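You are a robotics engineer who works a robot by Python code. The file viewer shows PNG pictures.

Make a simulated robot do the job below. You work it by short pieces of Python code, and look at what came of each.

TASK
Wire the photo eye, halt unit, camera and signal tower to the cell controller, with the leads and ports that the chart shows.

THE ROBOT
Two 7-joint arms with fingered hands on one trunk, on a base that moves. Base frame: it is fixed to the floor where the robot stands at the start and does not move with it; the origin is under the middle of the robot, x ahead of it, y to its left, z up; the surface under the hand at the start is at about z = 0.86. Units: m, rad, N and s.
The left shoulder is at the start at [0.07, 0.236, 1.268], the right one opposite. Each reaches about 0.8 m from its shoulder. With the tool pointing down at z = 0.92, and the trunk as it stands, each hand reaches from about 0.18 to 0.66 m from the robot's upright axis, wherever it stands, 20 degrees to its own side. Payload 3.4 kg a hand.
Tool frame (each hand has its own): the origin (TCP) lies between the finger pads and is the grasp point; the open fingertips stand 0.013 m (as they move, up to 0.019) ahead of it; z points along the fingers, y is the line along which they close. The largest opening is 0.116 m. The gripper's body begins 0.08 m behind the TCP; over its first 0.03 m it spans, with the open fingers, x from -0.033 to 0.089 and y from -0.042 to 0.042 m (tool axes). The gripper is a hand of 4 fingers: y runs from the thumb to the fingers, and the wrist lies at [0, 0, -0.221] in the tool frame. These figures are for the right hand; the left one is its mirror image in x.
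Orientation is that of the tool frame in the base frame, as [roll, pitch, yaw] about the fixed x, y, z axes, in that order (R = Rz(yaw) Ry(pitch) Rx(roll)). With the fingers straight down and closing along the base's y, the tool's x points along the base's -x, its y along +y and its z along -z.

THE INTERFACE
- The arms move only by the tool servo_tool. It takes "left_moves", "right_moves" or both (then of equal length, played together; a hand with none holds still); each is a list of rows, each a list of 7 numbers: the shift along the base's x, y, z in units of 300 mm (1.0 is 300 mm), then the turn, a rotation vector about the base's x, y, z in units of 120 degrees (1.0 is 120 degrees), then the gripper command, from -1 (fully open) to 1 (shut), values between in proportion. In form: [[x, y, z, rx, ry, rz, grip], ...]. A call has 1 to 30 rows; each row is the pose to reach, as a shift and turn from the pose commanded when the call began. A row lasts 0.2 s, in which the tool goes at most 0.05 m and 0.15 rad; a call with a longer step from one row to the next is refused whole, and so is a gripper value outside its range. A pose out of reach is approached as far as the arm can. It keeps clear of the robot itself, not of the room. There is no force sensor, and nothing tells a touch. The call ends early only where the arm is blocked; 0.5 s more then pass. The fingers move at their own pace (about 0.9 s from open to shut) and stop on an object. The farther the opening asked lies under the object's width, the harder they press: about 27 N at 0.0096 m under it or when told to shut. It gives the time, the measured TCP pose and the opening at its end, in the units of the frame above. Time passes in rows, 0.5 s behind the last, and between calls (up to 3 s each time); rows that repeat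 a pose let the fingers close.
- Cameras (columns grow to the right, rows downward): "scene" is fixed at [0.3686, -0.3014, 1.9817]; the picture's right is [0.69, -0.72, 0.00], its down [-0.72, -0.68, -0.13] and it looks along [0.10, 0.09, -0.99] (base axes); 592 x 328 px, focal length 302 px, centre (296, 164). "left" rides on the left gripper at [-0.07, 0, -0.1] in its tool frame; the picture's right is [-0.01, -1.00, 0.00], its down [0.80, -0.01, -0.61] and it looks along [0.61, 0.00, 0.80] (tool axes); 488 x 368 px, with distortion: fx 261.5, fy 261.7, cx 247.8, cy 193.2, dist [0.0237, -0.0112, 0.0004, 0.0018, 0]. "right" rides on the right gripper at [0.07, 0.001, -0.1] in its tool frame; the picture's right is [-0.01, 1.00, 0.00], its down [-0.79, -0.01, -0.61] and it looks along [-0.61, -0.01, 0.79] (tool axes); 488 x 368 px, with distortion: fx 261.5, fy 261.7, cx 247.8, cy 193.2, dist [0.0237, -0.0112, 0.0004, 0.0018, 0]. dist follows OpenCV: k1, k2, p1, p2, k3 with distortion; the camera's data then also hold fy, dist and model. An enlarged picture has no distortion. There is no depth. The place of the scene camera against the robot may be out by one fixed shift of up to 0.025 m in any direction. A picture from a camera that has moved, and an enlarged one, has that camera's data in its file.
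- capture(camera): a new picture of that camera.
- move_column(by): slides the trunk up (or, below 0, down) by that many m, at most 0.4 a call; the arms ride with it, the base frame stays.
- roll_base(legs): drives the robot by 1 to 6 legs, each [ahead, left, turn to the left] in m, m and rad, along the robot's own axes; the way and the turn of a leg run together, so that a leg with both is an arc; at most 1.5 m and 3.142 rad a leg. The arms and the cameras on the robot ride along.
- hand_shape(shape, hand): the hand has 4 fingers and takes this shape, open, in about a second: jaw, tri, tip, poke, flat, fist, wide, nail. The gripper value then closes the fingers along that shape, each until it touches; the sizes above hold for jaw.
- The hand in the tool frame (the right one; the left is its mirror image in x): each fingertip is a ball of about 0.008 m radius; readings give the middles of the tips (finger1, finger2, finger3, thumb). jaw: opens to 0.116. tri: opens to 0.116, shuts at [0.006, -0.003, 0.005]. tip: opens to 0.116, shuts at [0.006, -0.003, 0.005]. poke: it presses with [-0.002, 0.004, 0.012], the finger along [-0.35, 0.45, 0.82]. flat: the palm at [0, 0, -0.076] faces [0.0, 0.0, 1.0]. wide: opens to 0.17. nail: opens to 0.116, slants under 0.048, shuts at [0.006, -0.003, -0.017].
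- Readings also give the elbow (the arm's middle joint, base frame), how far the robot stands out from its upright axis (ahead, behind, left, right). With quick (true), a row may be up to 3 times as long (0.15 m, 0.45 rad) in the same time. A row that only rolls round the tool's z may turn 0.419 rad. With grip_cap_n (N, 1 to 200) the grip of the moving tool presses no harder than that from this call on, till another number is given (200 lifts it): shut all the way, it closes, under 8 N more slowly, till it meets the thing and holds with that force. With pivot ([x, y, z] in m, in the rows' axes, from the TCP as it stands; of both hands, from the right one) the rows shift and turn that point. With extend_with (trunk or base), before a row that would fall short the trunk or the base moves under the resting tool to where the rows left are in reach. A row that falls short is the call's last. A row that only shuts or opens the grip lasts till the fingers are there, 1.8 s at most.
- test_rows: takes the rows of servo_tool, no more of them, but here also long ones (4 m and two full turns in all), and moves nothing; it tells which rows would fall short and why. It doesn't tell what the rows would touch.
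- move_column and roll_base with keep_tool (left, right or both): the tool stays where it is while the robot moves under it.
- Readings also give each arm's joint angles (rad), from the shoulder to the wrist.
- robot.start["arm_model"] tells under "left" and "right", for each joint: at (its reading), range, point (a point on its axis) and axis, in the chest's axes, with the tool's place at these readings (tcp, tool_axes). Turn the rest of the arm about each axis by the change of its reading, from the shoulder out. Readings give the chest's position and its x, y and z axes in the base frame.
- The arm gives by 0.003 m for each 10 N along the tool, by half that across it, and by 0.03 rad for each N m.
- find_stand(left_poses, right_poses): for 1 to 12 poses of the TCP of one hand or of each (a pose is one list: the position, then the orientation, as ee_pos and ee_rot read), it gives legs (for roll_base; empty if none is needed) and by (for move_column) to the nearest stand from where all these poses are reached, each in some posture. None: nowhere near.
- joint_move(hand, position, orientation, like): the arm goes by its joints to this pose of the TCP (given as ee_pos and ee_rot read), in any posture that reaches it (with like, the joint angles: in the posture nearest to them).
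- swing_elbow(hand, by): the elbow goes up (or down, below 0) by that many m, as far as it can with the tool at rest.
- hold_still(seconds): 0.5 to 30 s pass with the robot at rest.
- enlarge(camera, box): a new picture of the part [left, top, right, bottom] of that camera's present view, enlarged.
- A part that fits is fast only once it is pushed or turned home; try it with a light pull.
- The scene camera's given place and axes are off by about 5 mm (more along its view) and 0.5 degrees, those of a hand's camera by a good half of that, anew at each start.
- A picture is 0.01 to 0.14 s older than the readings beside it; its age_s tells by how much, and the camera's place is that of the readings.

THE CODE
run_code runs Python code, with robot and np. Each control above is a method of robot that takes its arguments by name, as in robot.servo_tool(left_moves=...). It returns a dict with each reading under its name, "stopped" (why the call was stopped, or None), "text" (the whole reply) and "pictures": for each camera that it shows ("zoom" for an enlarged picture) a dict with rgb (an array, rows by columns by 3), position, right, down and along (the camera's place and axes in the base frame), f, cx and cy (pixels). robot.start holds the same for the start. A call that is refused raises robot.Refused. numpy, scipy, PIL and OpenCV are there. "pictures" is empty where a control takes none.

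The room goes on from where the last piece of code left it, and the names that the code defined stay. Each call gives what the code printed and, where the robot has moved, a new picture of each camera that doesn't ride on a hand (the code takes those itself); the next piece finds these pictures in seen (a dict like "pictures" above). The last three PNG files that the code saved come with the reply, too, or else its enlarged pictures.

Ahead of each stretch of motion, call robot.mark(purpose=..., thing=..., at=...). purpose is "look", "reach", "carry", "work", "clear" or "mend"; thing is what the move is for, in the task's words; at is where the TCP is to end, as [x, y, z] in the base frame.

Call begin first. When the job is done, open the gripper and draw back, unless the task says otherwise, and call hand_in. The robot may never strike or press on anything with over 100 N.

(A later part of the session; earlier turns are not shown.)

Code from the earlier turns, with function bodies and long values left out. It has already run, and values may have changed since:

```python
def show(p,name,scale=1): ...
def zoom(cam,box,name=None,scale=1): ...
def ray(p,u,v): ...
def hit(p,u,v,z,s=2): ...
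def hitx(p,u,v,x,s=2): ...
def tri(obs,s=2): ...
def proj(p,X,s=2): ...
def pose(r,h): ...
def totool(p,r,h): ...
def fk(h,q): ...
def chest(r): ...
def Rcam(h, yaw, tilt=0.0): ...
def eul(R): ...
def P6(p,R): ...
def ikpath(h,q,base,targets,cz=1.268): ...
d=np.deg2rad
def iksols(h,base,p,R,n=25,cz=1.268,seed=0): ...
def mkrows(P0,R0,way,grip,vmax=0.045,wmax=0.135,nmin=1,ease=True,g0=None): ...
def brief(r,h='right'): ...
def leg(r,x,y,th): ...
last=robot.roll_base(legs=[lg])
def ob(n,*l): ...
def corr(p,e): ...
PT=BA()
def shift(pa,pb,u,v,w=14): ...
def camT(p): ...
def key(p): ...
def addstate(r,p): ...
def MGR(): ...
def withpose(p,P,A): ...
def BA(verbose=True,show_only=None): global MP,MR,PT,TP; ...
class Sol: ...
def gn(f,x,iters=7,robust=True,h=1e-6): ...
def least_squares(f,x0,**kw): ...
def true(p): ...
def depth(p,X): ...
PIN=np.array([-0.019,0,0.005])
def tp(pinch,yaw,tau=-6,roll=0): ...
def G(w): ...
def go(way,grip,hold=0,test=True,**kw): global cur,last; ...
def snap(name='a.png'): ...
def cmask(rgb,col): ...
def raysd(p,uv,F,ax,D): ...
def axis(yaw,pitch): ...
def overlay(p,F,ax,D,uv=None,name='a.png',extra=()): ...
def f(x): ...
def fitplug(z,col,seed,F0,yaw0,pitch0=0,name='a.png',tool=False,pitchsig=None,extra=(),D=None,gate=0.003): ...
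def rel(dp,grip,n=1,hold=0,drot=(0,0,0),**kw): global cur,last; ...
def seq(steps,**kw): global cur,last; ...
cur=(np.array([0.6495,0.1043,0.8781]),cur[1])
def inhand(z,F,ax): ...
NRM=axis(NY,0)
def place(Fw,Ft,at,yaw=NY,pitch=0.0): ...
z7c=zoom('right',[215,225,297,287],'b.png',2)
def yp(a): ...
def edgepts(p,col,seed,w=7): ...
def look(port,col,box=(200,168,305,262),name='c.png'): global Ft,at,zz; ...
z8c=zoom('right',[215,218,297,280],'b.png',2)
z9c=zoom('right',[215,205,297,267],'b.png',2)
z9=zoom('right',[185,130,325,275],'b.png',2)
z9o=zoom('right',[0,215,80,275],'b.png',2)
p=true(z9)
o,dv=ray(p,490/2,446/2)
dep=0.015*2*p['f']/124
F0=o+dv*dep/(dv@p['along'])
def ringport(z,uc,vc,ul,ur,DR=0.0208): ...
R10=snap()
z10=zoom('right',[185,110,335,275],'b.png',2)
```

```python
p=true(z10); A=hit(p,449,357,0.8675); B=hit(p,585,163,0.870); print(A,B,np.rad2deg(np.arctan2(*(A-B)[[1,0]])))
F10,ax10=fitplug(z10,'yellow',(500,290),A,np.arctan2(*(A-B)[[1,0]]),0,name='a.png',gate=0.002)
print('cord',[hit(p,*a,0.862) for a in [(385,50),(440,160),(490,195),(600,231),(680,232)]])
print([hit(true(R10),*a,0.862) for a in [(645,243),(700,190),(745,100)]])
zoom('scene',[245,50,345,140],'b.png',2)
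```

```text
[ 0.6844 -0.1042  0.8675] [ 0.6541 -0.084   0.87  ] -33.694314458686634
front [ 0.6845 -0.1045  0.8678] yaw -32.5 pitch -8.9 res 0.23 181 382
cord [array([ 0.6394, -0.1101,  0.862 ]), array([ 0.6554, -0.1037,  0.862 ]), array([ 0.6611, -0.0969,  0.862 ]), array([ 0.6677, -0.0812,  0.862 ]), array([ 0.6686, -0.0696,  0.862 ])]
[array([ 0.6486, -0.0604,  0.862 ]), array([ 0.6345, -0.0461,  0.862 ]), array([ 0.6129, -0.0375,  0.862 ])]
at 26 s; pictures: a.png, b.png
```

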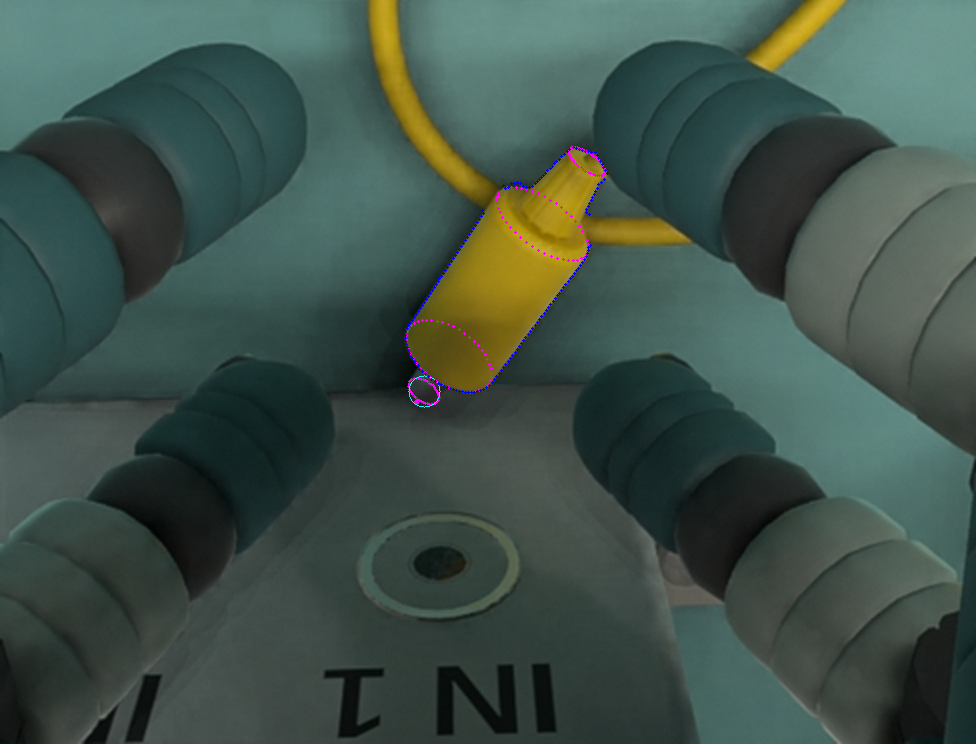

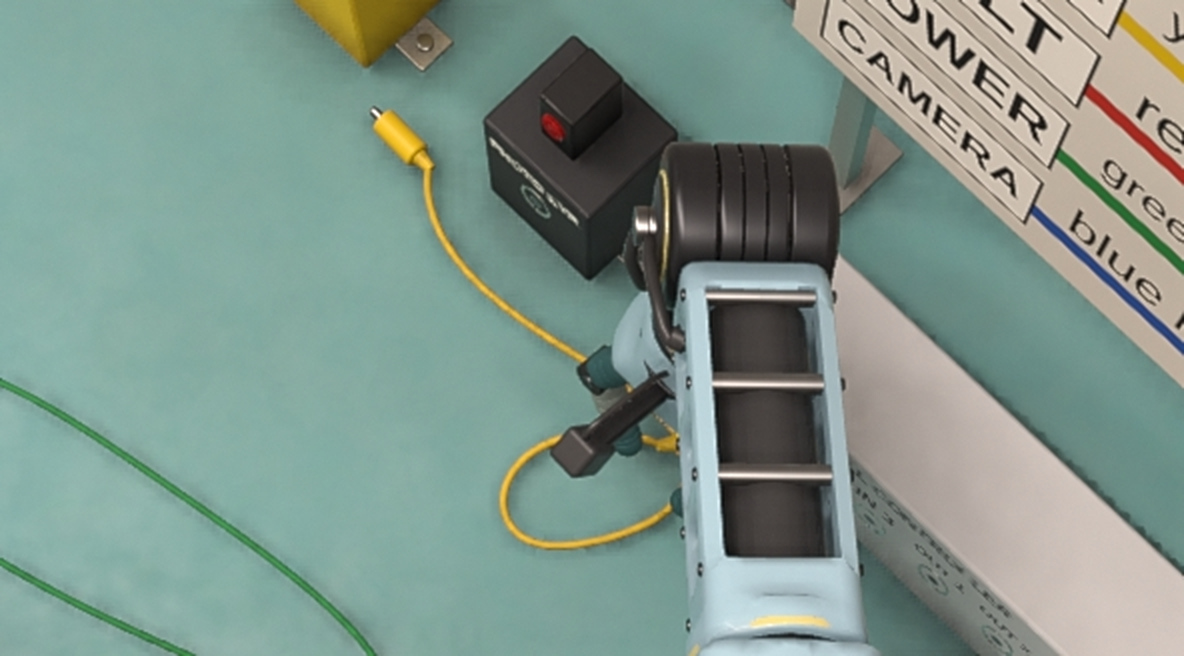

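```python
print(cur[0])
pin=F10-ax10*0.020; print(pin)
go([tp([pin[0]-0.001,pin[1],0.893],-24,-2),tp([pin[0],pin[1],0.869],-28,-2)],G(0.026),vmax=0.012)
R11=snap(); z11=zoom('right',[190,140,315,260],'b.png',2); print(last['right_fingertips'])
F,ax=fitplug(z11,'yellow',None,F10,*yp(ax10),name='c.png'); Ft,at=inhand(z11,F,ax); print(Ft,at)
def griprep(Ft,at):
    s=(PIN[0]-Ft[0])/at[0]; c=Ft+at*s; print('pinch %.1f mm behind front; axis off: y %.1f, z(beyond tips) %.1f mm; skew %.1f'%(-s*1e3,c[1]*1e3,(c[2]-PIN[2])*1e3,np.rad2deg(np.arcsin(at[1]))))
griprep(Ft,at)
```

```text
[ 0.6578 -0.1017  0.9164]
[ 0.6678 -0.0939  0.8709]
t 27.2 stopped None pos [0.6502, -0.0857, 0.8772] rot [-3.135, -0.036, 2.648] w 0.026 q [1.166, 1.141, -1.583, 1.639, -1.738, 1.216, 2.937] elbow [0.4617, -0.2893, 1.2132]
6 rows; want [ 0.6512 -0.0851  0.8747]
est [ 0.65   -0.0855  0.8767] rot err [-0.004   0.0042 -0.0051] pinch [ 0.6666 -0.0945  0.871 ]
[[0.0189, 0.0204, 0.0054], [-0.0193, 0.0213, 0.004], [-0.0189, -0.0219, 0.0054], [0.0189, -0.0214, 0.005]]
front [ 0.6899 -0.1062  0.8691] yaw -35.1 pitch -5.0 res 0.19 270 899
[-0.0451  0.0008  0.006 ] [-0.9916 -0.1184  0.0519]
pinch 26.3 mm behind front; axis off: y 3.9, z(beyond tips) -0.4 mm; skew -6.8
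at 27 s; pictures: scene, a.png, b.png, c.png
```

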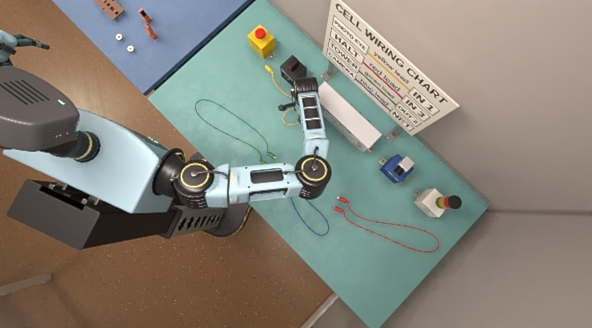

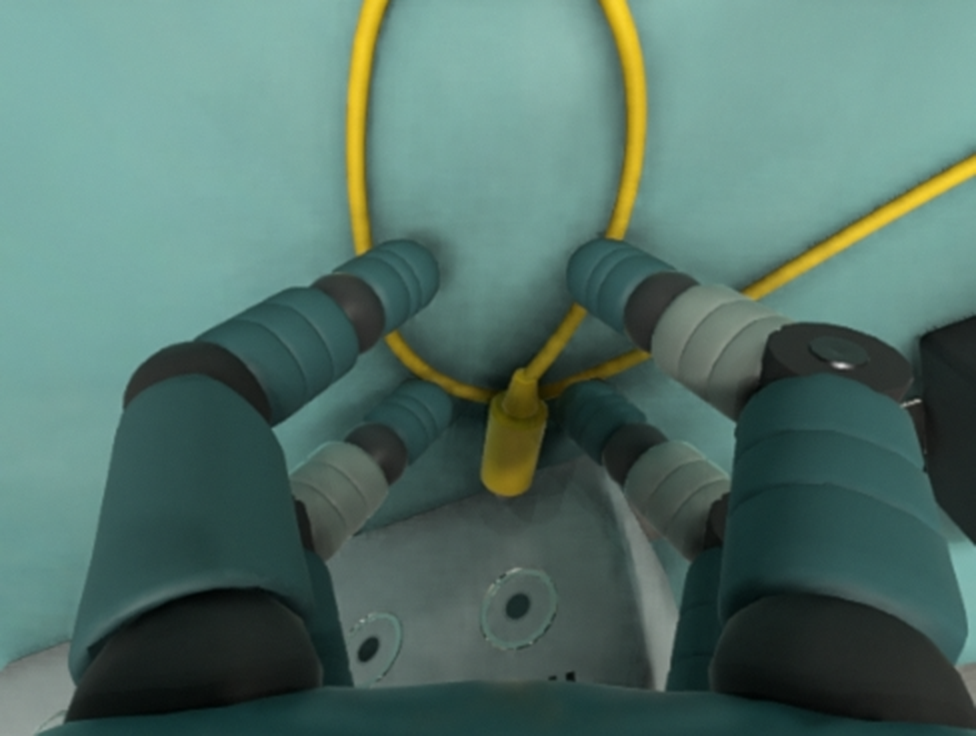

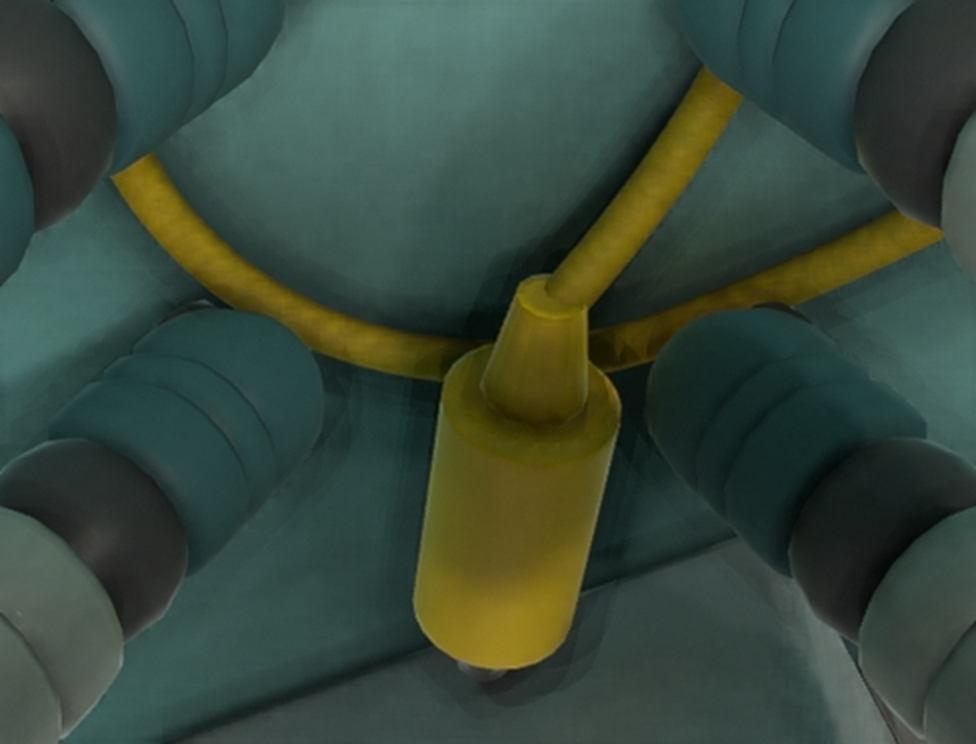

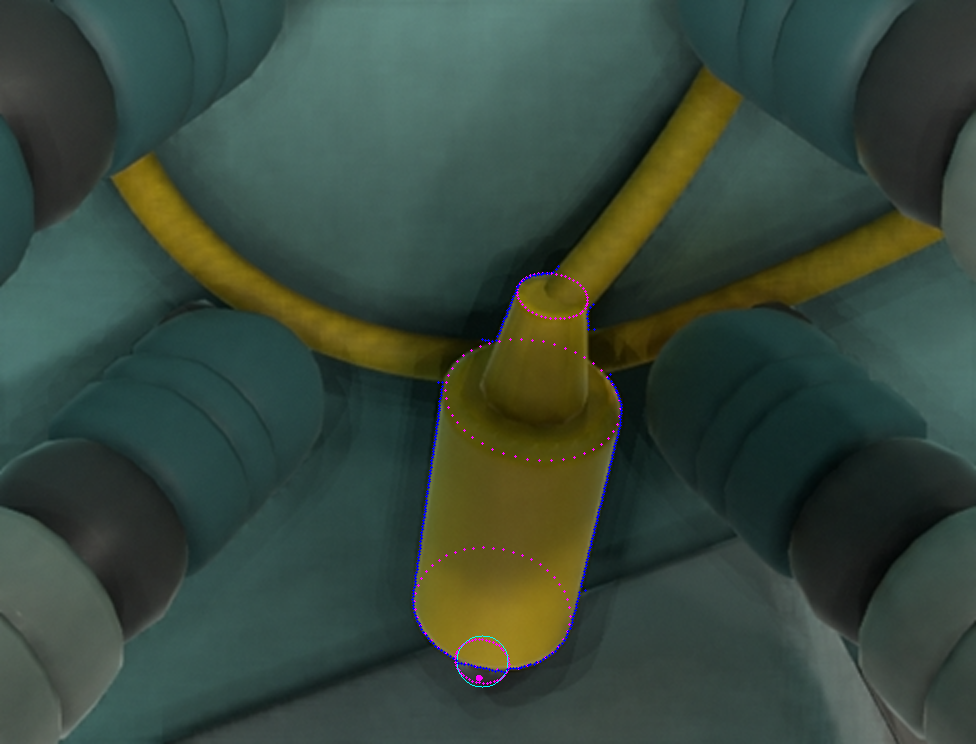

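```python
P,R=TP[key(z11)]
dp=R@np.array([-0.0048,0.0032,0]); dp[2]=0.0003; print(dp)
GO=G(0.026)
seq([(dp,GO),(dp,GO),(dp,1),(dp,1),(dp,1),(dp,1)])
print(last['right_fingertips'])
R12=snap(); z12=zoom('right',[195,160,310,267],'b.png',2); P,R=TP[key(z12)]
F,ax=fitplug(z12,'yellow',None,P+R@np.array([-0.040,-0.001,0.006]),*yp(R@at),name='c.png'); Ft,at=inhand(z12,F,ax); griprep(Ft,at)
```

```text
[0.0057 0.0005 0.0003]
t 29.9 stopped None pos [0.6572, -0.086, 0.8748] rot [-3.134, -0.036, 2.646] w 0.0017 q [1.166, 1.122, -1.581, 1.606, -1.733, 1.218, 2.923] elbow [0.4615, -0.2828, 1.2118]
[[0.0187, 0.0102, 0.0035], [-0.0187, 0.009, 0.0034], [-0.019, -0.0123, 0.0031], [0.0199, 0.0027, 0.0021]]
est [ 0.6563 -0.0855  0.8746] rot err [-0.0058  0.0043 -0.0057] pinch [ 0.6729 -0.0944  0.8689]
front [ 0.6836 -0.1026  0.8725] yaw -43.6 pitch -20.5 res 1.16 103 654
pinch 14.4 mm behind front; axis off: y 1.4, z(beyond tips) -8.6 mm; skew -14.1
at 31 s; pictures: scene, a.png, b.png, c.png
```

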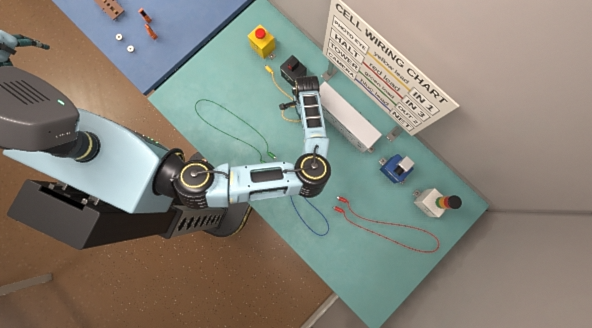

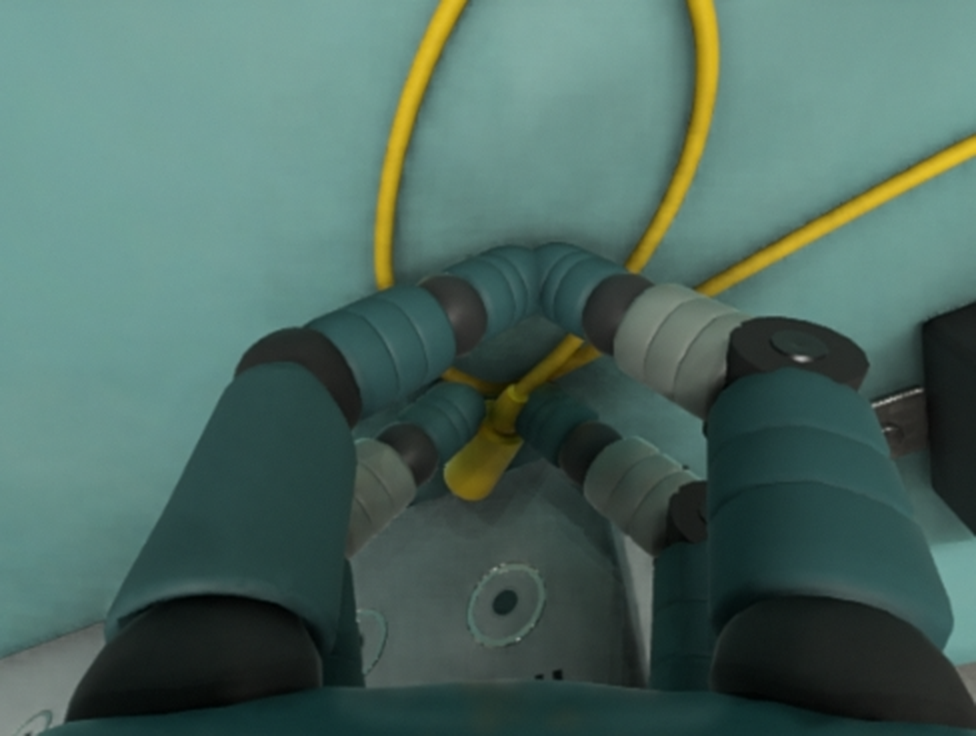

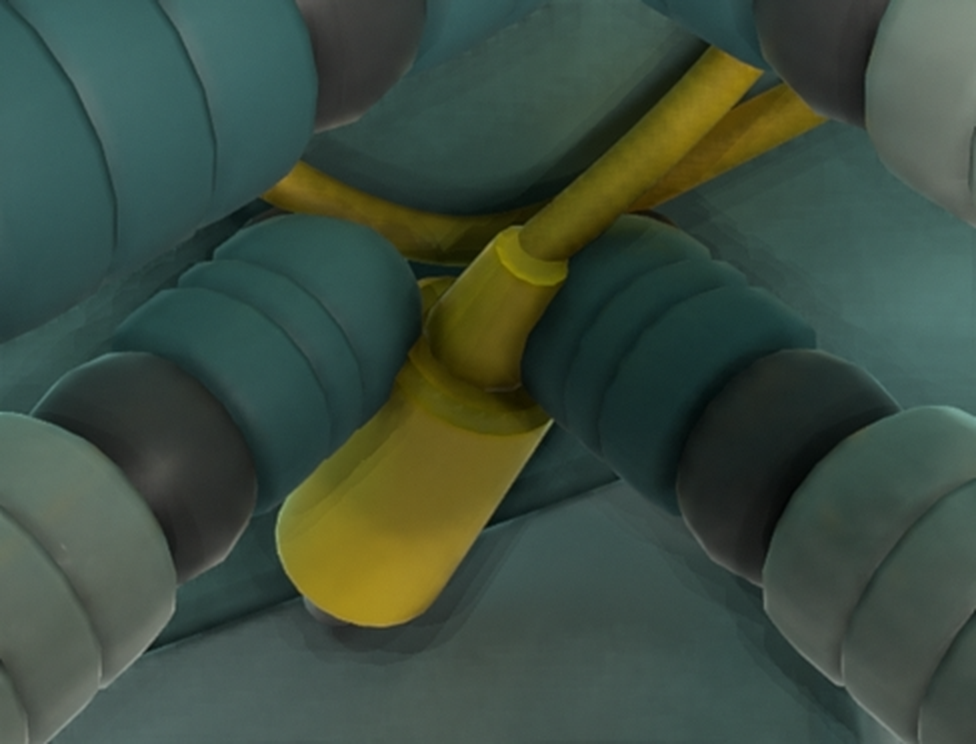

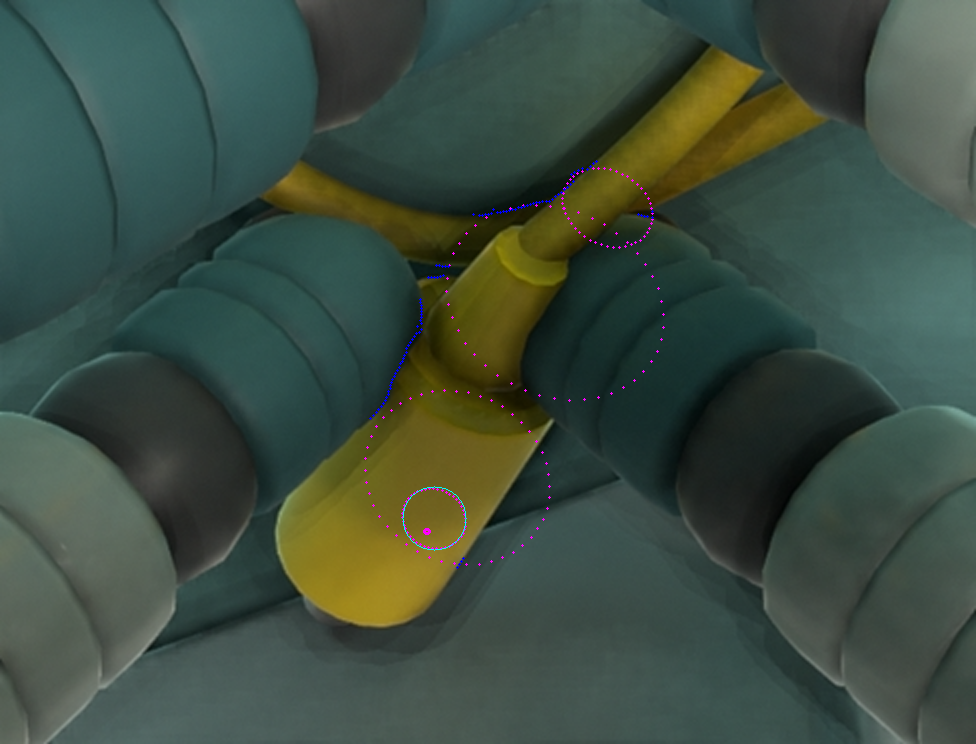

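```python
p=true(z12); A=hit(p,365,560,0.8675); B=hit(p,535,252,0.870); print(A,B,np.rad2deg(np.arctan2(*(A-B)[[1,0]])))
F12,ax12=fitplug(z12,'yellow',(400,500),A,np.arctan2(*(A-B)[[1,0]]),d(-3),name='a.png',gate=0.002)
Ft,at=inhand(z12,F12,ax12); griprep(Ft,at); print(cur[0],TP[key(z12)][0])
zoom('scene',[245,50,345,140],'b.png',2)
```

```text
[ 0.6921 -0.1159  0.8675] [ 0.6689 -0.0881  0.87  ] -50.230319638203476
front [ 0.6901 -0.1153  0.8688] yaw -49.7 pitch -7.6 res 0.63 196 654
pinch 27.0 mm behind front; axis off: y -0.5, z(beyond tips) -3.5 mm; skew -21.1
[ 0.6569 -0.0845  0.875 ] [ 0.6563 -0.0855  0.8746]
at 34 s; pictures: a.png, b.png
```

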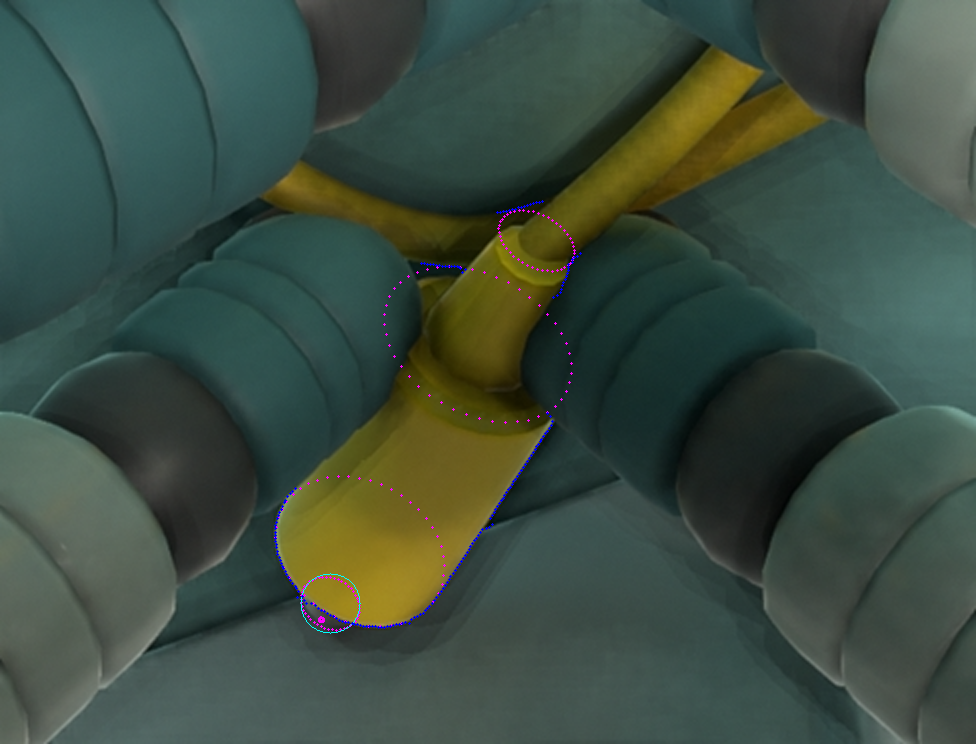

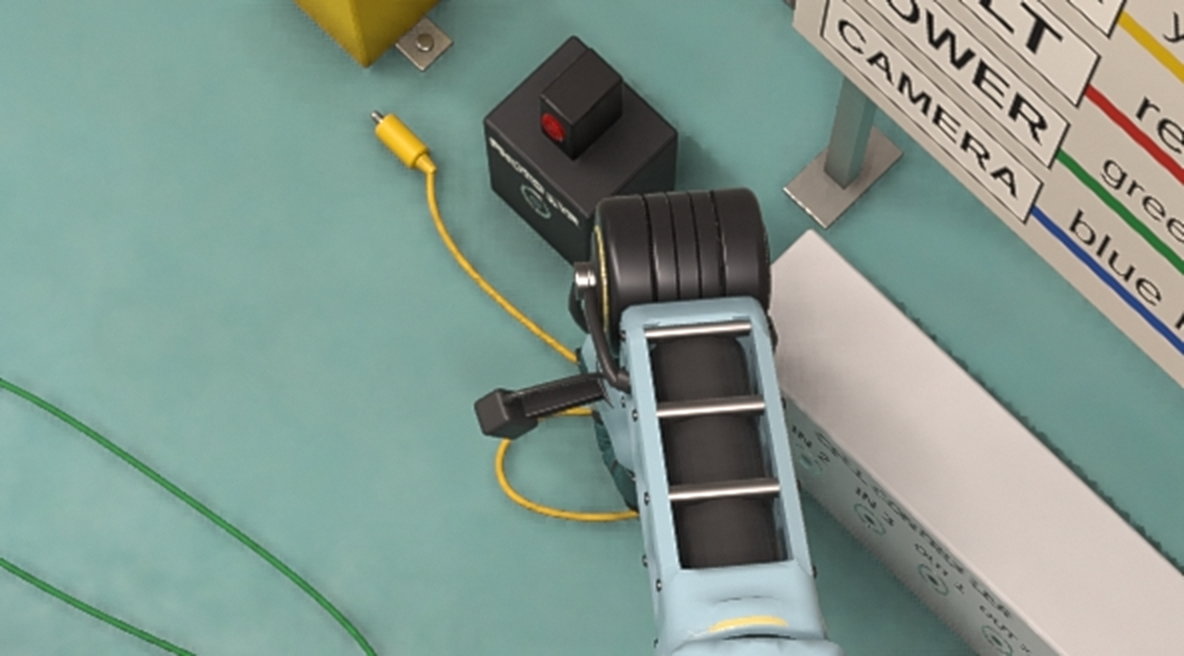

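```python
robot.mark(purpose='mend',thing='yellow plug, laid clear for a proper grip',at=list(map(float,tp([0.618,-0.065,0.870],25,-7)[0])))
go([tp([0.662,-0.089,0.880],-24,-2),tp([0.635,-0.072,0.884],5,-6),tp([0.618,-0.065,0.8695],25,-7)],1,vmax=0.02)
R13=snap(); z13=zoom('right',[190,140,315,260],'b.png',2)
```

```text
t 36.4 stopped None pos [0.6018, -0.0737, 0.8771] rot [-3.136, -0.125, -2.711] w 0.0017 q [1.229, 1.145, -1.677, 1.784, -1.742, 1.3, 2.159] elbow [0.4595, -0.2912, 1.2151]
9 rows; want [ 0.6015 -0.0727  0.8768]
est [ 0.6011 -0.074   0.8771] rot err [-0.0053 -0.0008 -0.0043] pinch [ 0.6177 -0.0664  0.8698]
at 37 s; pictures: scene, a.png, b.png
```

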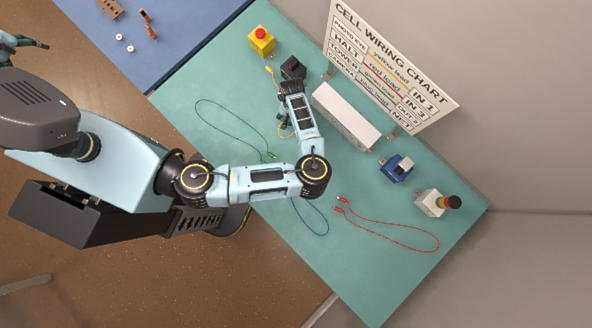

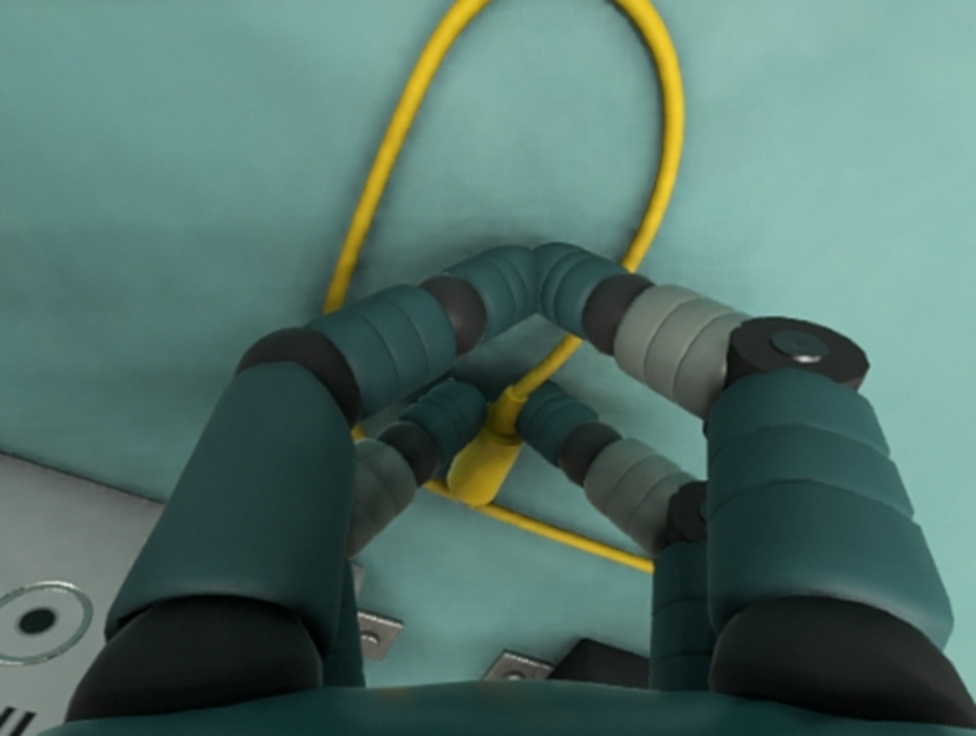

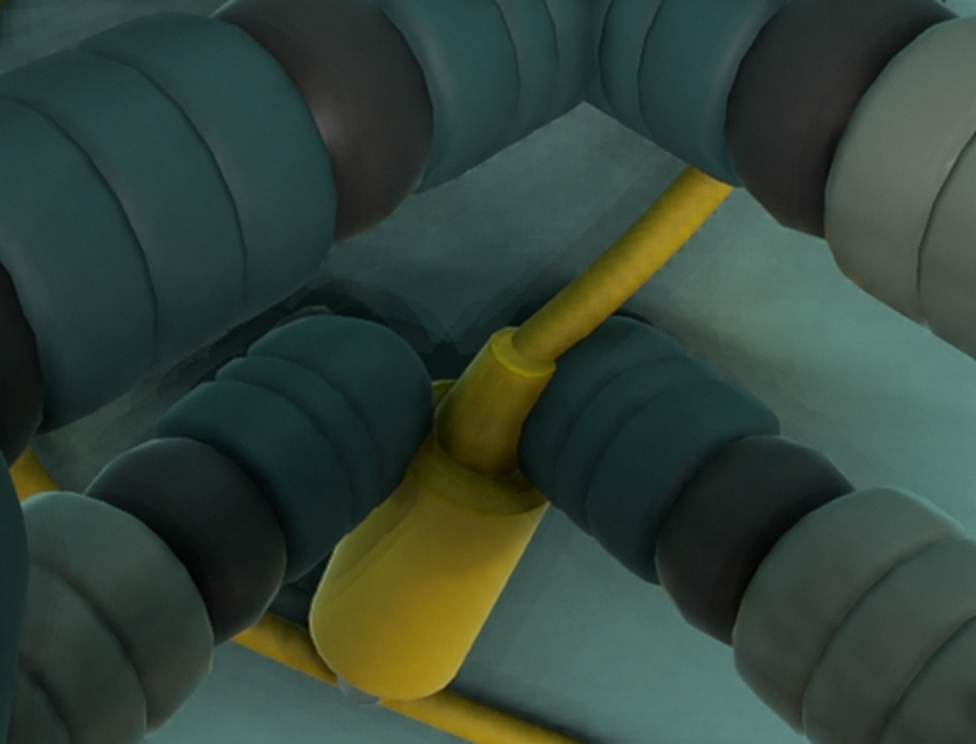

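```python
rel([0,0,0],GO,hold=1)
go([tp([0.620,-0.065,0.873],8,-7)],GO,vmax=0.02)
R14=snap(); z14=zoom('right',[190,140,315,260],'b.png',2)
```

```text
t 38.6 stopped None pos [0.6017, -0.0737, 0.8768] rot [-3.136, -0.125, -2.711] w 0.0259 q [1.227, 1.145, -1.677, 1.784, -1.742, 1.299, 2.159] elbow [0.4595, -0.2912, 1.2151]
t 39.9 stopped None pos [0.6029, -0.0688, 0.8792] rot [-3.132, -0.128, -3.009] w 0.0259 q [1.213, 1.145, -1.648, 1.77, -1.71, 1.297, 2.429] elbow [0.459, -0.2902, 1.2122]
4 rows; want [ 0.6019 -0.0675  0.8803]
est [ 0.6028 -0.0688  0.8795] rot err [-0.0096  0.0038 -0.0061] pinch [ 0.6209 -0.0664  0.8721]
at 40 s; pictures: scene, a.png, b.png
```

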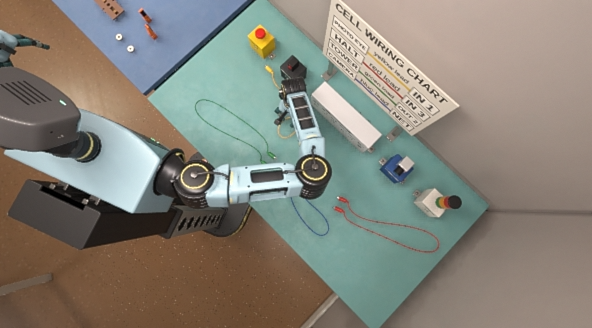

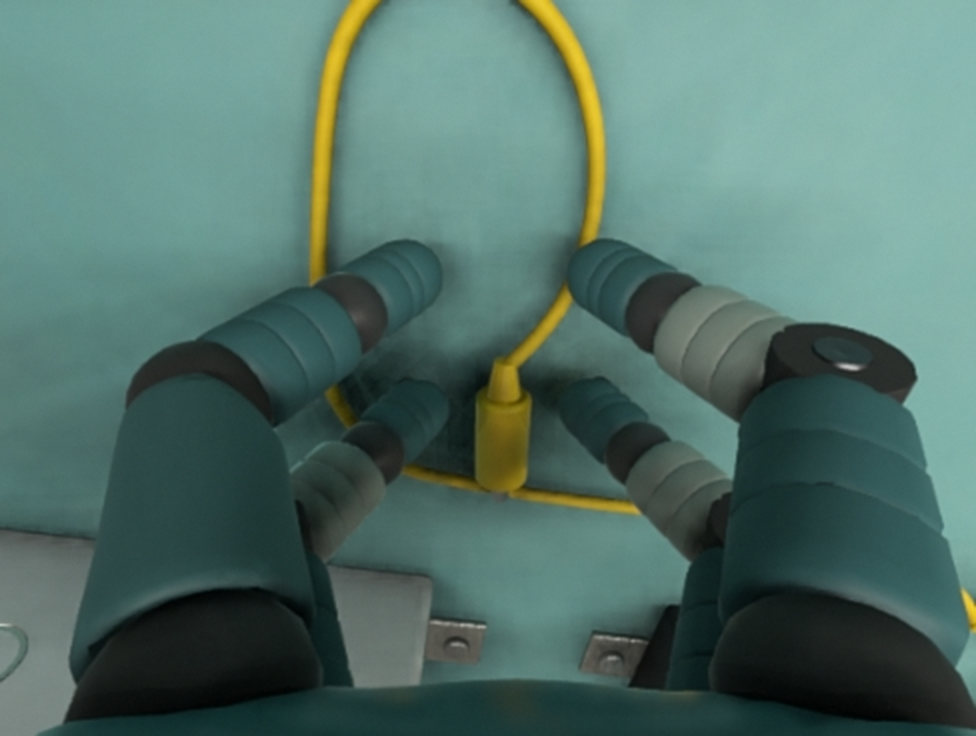

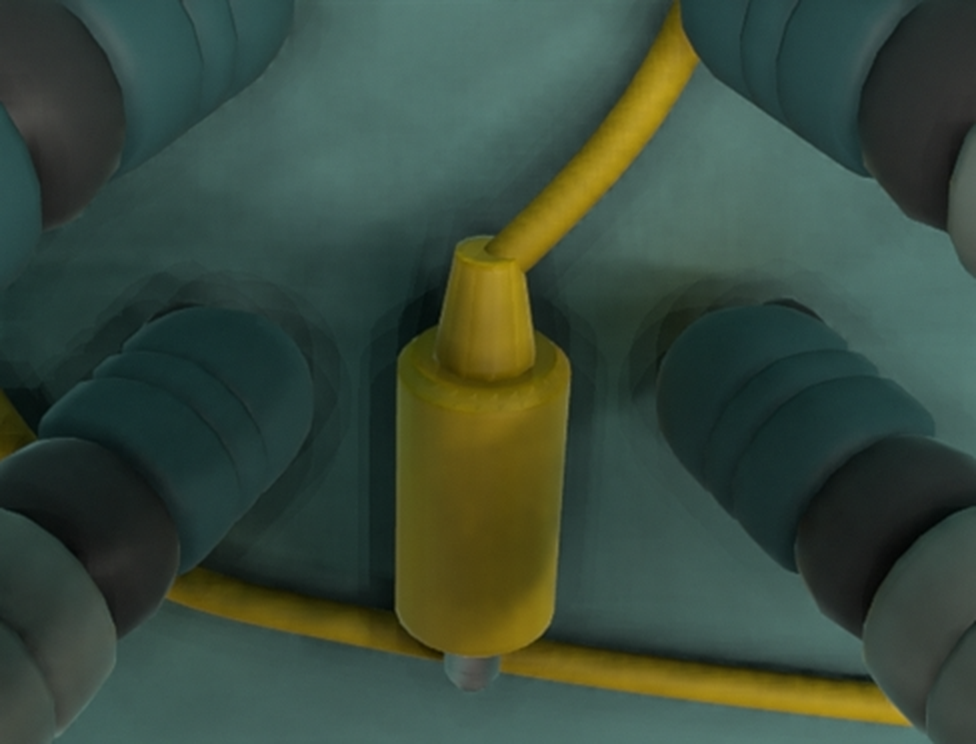

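```python
p=true(z14); A=hit(p,476,610,0.8675); B=hit(p,487,252,0.8675)
F14,ax14=fitplug(z14,'yellow',(480,500),A,np.arctan2(*(A-B)[[1,0]]),0,name='a.png',gate=0.002)
Ft,at=inhand(z14,F14,ax14); griprep(Ft,at); print(cur[0],TP[key(z14)][0],last['right_fingertips'])
```

```text
front [ 0.6476 -0.0638  0.8665] yaw 5.8 pitch -0.2 res 0.17 288 882
pinch 27.6 mm behind front; axis off: y 0.0, z(beyond tips) 5.7 mm; skew -1.9
[ 0.6019 -0.0675  0.8803] [ 0.6028 -0.0688  0.8795] [[0.0191, 0.0208, 0.0047], [-0.0192, 0.0224, 0.0049], [-0.0191, -0.0218, 0.0047], [0.0189, -0.021, 0.0042]]
at 40 s; pictures: a.png
```

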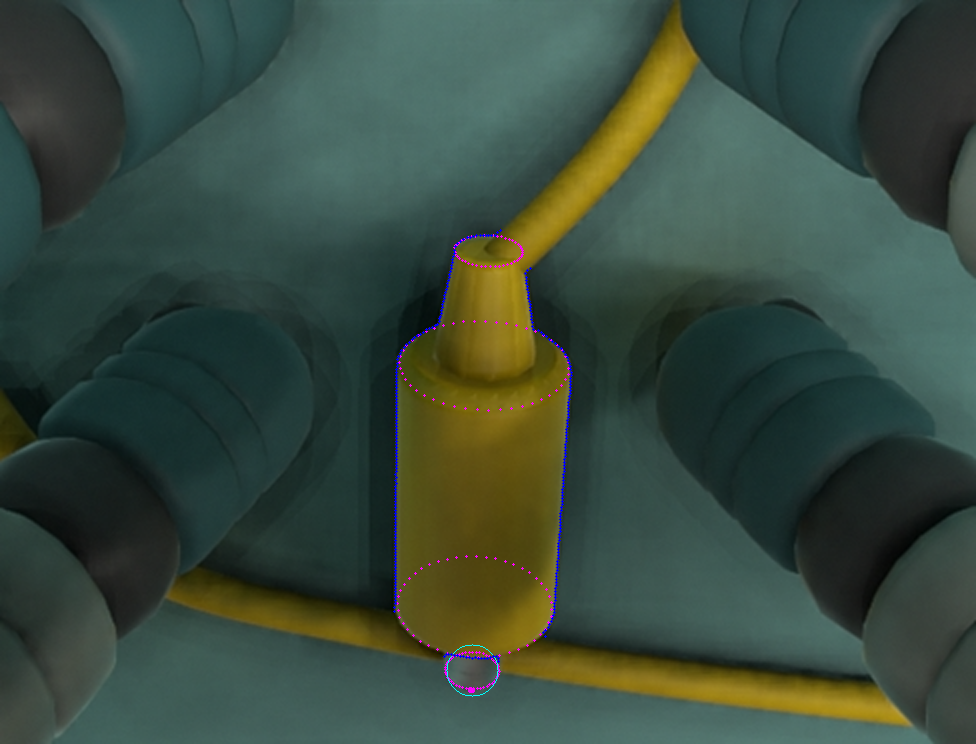

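```python
robot.mark(purpose='reach',thing='yellow lead, first plug',at=list(map(float,cur[0]+[0.007,0.0007,-0.007])))
rel([0.007,0.0006,-0.0072],GO,n=2,drot=(0,0,d(-1.5)))
snap(None); z15=zoom('right',[190,140,315,260],'a.png',2)
F,ax=fitplug(z15,'yellow',None,F14,*yp(ax14),name=None,gate=0.002); Ft,at=inhand(z15,F,ax); griprep(Ft,at); print(last['right_fingertips'])
```

```text
t 40.8 stopped None pos [0.6104, -0.0681, 0.8762] rot [-3.138, -0.121, -3.033] w 0.026 q [1.204, 1.127, -1.642, 1.726, -1.703, 1.281, 2.428] elbow [0.4615, -0.288, 1.214]
est [ 0.6107 -0.0683  0.8763] rot err [-0.0028 -0.0014 -0.0046] pinch [ 0.6288 -0.0663  0.8691]
front [ 0.6479 -0.0633  0.8674] yaw 5.9 pitch -0.3 res 0.20 308 821
pinch 19.5 mm behind front; axis off: y 1.1, z(beyond tips) 1.6 mm; skew -0.4
[[0.0191, 0.0208, 0.0047], [-0.0192, 0.0224, 0.0049], [-0.0191, -0.0218, 0.0047], [0.0189, -0.021, 0.0042]]
at 41 s; pictures: scene, a.png
```

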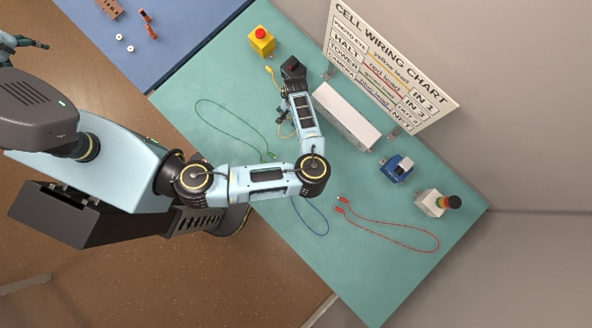

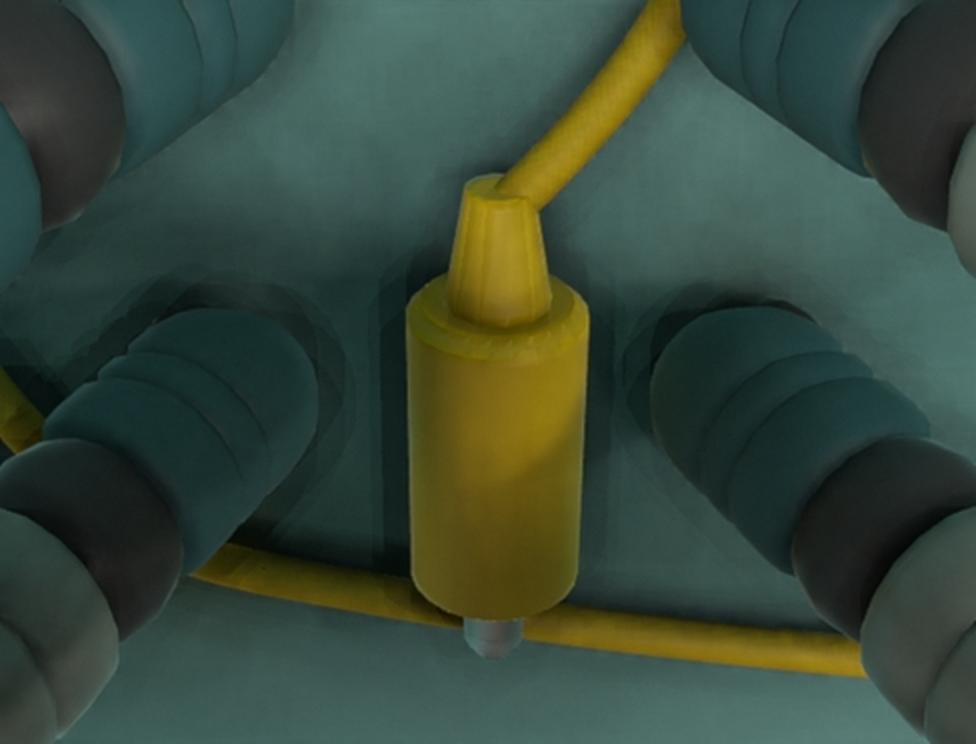

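```python
rel([0,0.0008,0],1,hold=2)
snap(None); z16=zoom('right',[195,160,310,267],'a.png',2); print(last['right_fingertips'])
P,R=TP[key(z16)]
F,ax=fitplug(z16,'yellow',None,P+R@(Ft-[0,0.001,0.001]),*yp(R@at),name=None,gate=0.002); Ft,at=inhand(z16,F,ax); griprep(Ft,at)
```

```text
t 42.5 stopped None pos [0.6115, -0.0671, 0.8757] rot [-3.136, -0.115, -3.037] w 0.0002 q [1.204, 1.124, -1.642, 1.728, -1.709, 1.281, 2.436] elbow [0.4615, -0.2866, 1.2089]
est [ 0.6117 -0.0678  0.8758] rot err [-0.0055 -0.0072 -0.0076] pinch [ 0.6299 -0.0659  0.8686]
[[0.0184, 0.0065, 0.0041], [-0.0185, 0.0107, 0.0042], [-0.0187, -0.0129, 0.0045], [0.0193, -0.0029, 0.004]]
front [ 0.6478 -0.0646  0.8673] yaw 6.0 pitch -0.0 res 0.23 257 665
pinch 18.1 mm behind front; axis off: y -0.6, z(beyond tips) 1.4 mm; skew -0.1
at 43 s; pictures: scene, a.png
```

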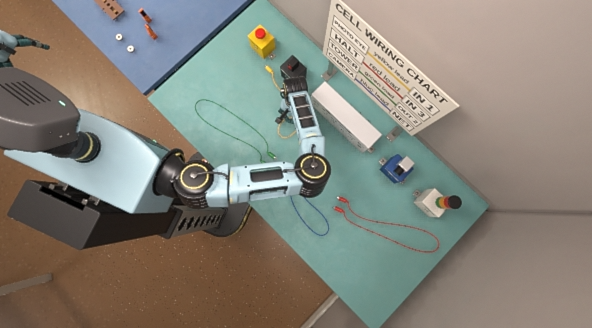

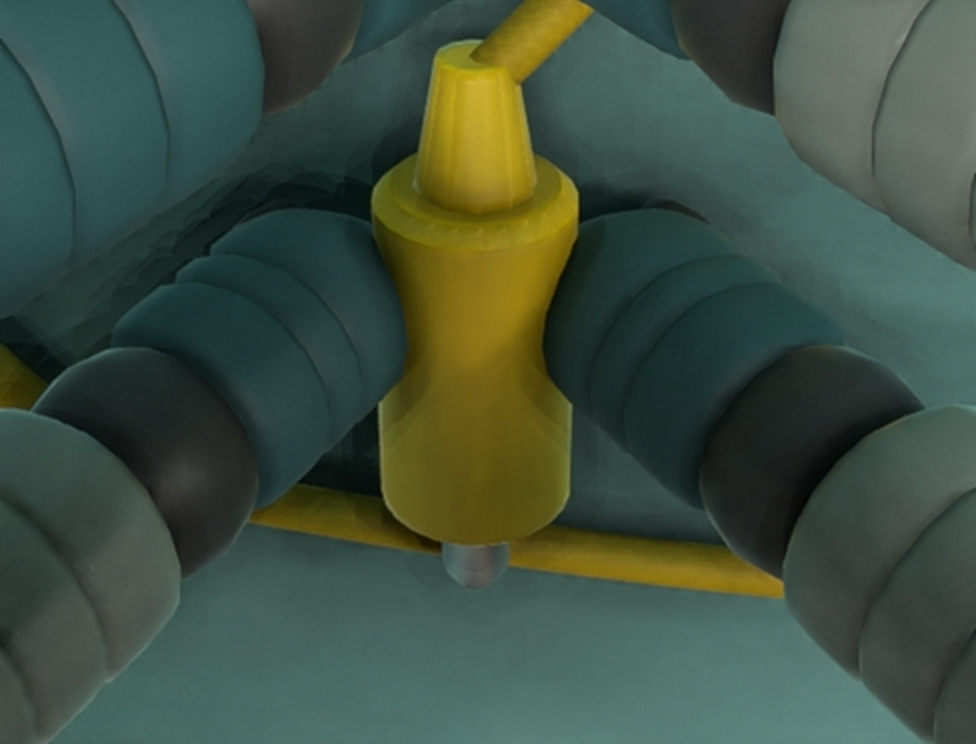

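```python
pit=d(1.5)
t1=place(PT['IN1']-NRM*0.045+[0,0.002,0.001],Ft,at,pitch=pit); t2=place(PT['IN1']-NRM*0.017,Ft,at,pitch=pit)
robot.mark(purpose='carry',thing='yellow lead to IN 1',at=list(map(float,place(PT['IN1'],Ft,at)[0])))
go([tp([0.629,-0.072,0.888],5,-6.5),t1,t2],1,vmax=0.018)
F,ax=look('IN1','yellow',(195,165,310,285)); griprep(Ft,at); z17=zz
z17c=zoom('right',[215,215,297,277],'b.png',2); print(last['right_fingertips'])
```

```text
t 44.4 stopped None pos [0.647, -0.1078, 0.9126] rot [-3.139, -0.096, 3.113] w 0.0002 q [1.248, 1.211, -1.576, 1.672, -1.649, 1.34, 2.412] elbow [0.4493, -0.3014, 1.2258]
7 rows; want [ 0.645  -0.1061  0.9126]
est [ 0.6464 -0.1076  0.9123] rot err [-0.0029  0.0064 -0.0061] pinch [ 0.6649 -0.1081  0.9055]
front [ 0.683  -0.1092  0.904 ] yaw -1.7 pitch 1.8 res 0.25 236 333
in hand [-0.0373 -0.0006  0.0048] [-0.9921 -0.0027 -0.1258] tip [ 0.693  -0.1096  0.9044] port [ 0.6984 -0.1079  0.9051]
pinch 18.4 mm behind front; axis off: y -0.6, z(beyond tips) 2.1 mm; skew -0.2
[[0.0184, 0.0065, 0.0041], [-0.0185, 0.0107, 0.0042], [-0.0192, -0.0116, 0.0036], [0.0193, -0.0029, 0.004]]
at 44 s; pictures: scene, c.png, b.png
```

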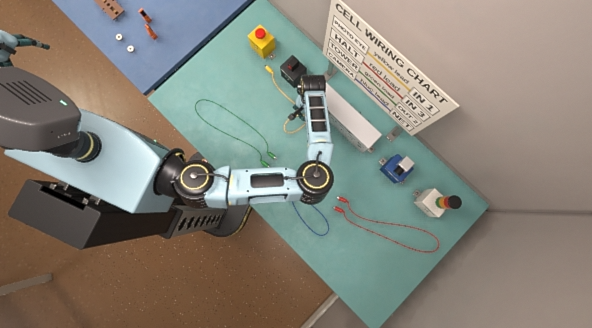

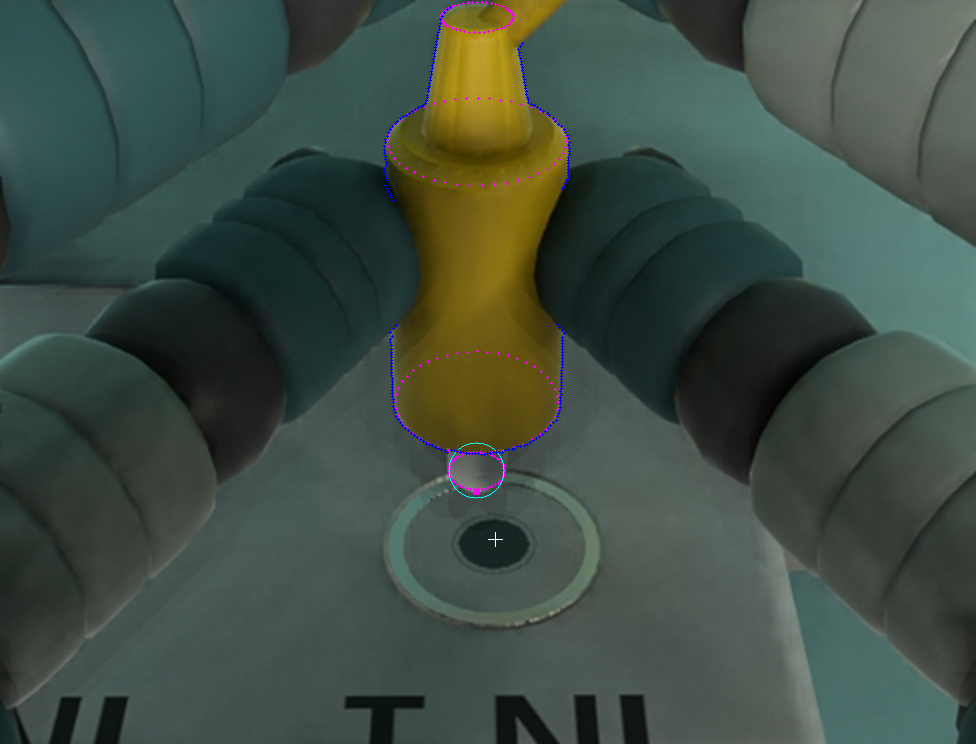

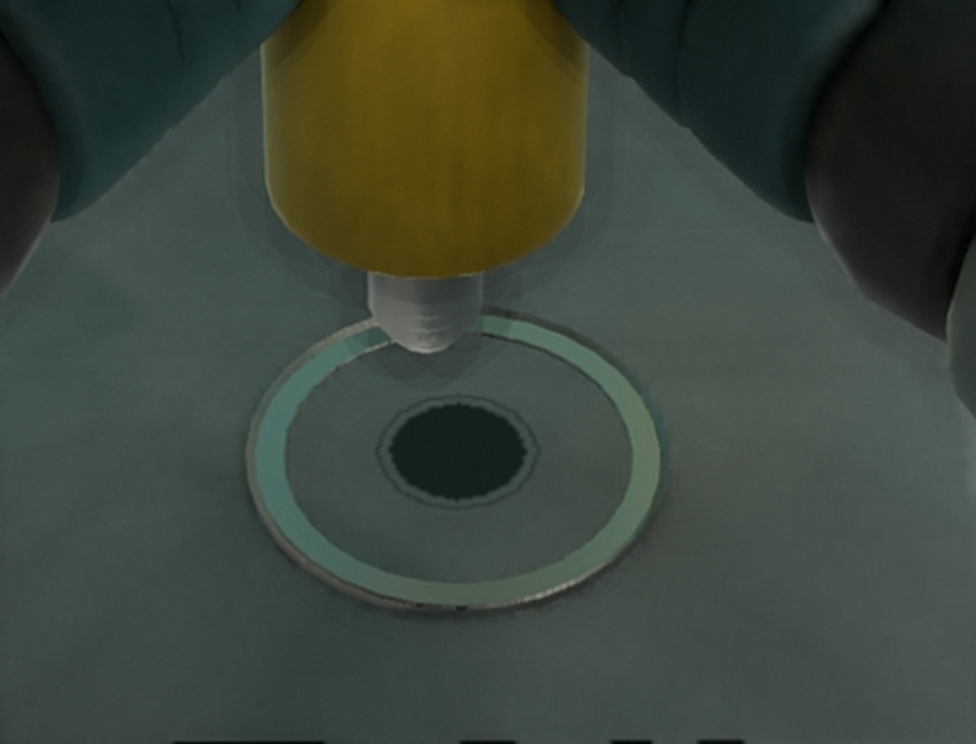

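```python
def off(zc,a,F,ax,DR=0.02085,pl=0.010):
    X=ringport(zc,*a,DR=DR); tip=F+ax*pl; v=X-tip; lat=np.array([-NRM[1],NRM[0],0])
    print('port',X,'port-tip: gap %.1f lat %.1f up %.1f'%(v@NRM*1e3,v@lat*1e3,v[2]*1e3)); return v
v=off(z17c,(458,452,245,669),F,ax)
rel([v[0]-0.0012,v[1],v[2]],1,n=2)
F,ax=look('IN1','yellow',(195,160,310,275)); griprep(Ft,at)
z18c=zoom('right',[215,208,297,270],'b.png',2)
```

```text
port [ 0.6985 -0.1081  0.9056] port-tip: gap 5.5 lat 1.6 up 1.2
t 45.5 stopped None pos [0.6508, -0.1064, 0.9141] rot [-3.139, -0.093, 3.11] w 0.0002 q [1.251, 1.199, -1.573, 1.655, -1.648, 1.346, 2.409] elbow [0.4541, -0.2964, 1.2235]
est [ 0.65   -0.1061  0.9139] rot err [-0.0027  0.0038 -0.0085] pinch [ 0.6684 -0.1066  0.9072]
front [ 0.6865 -0.1078  0.9058] yaw -1.9 pitch 1.6 res 0.26 261 383
in hand [-0.0372 -0.0006  0.0047] [-0.9928 -0.0026 -0.1199] tip [ 0.6965 -0.1081  0.9061] port [ 0.6984 -0.1079  0.9051]
pinch 18.3 mm behind front; axis off: y -0.6, z(beyond tips) 1.9 mm; skew -0.1
at 45 s; pictures: scene, c.png, b.png
```

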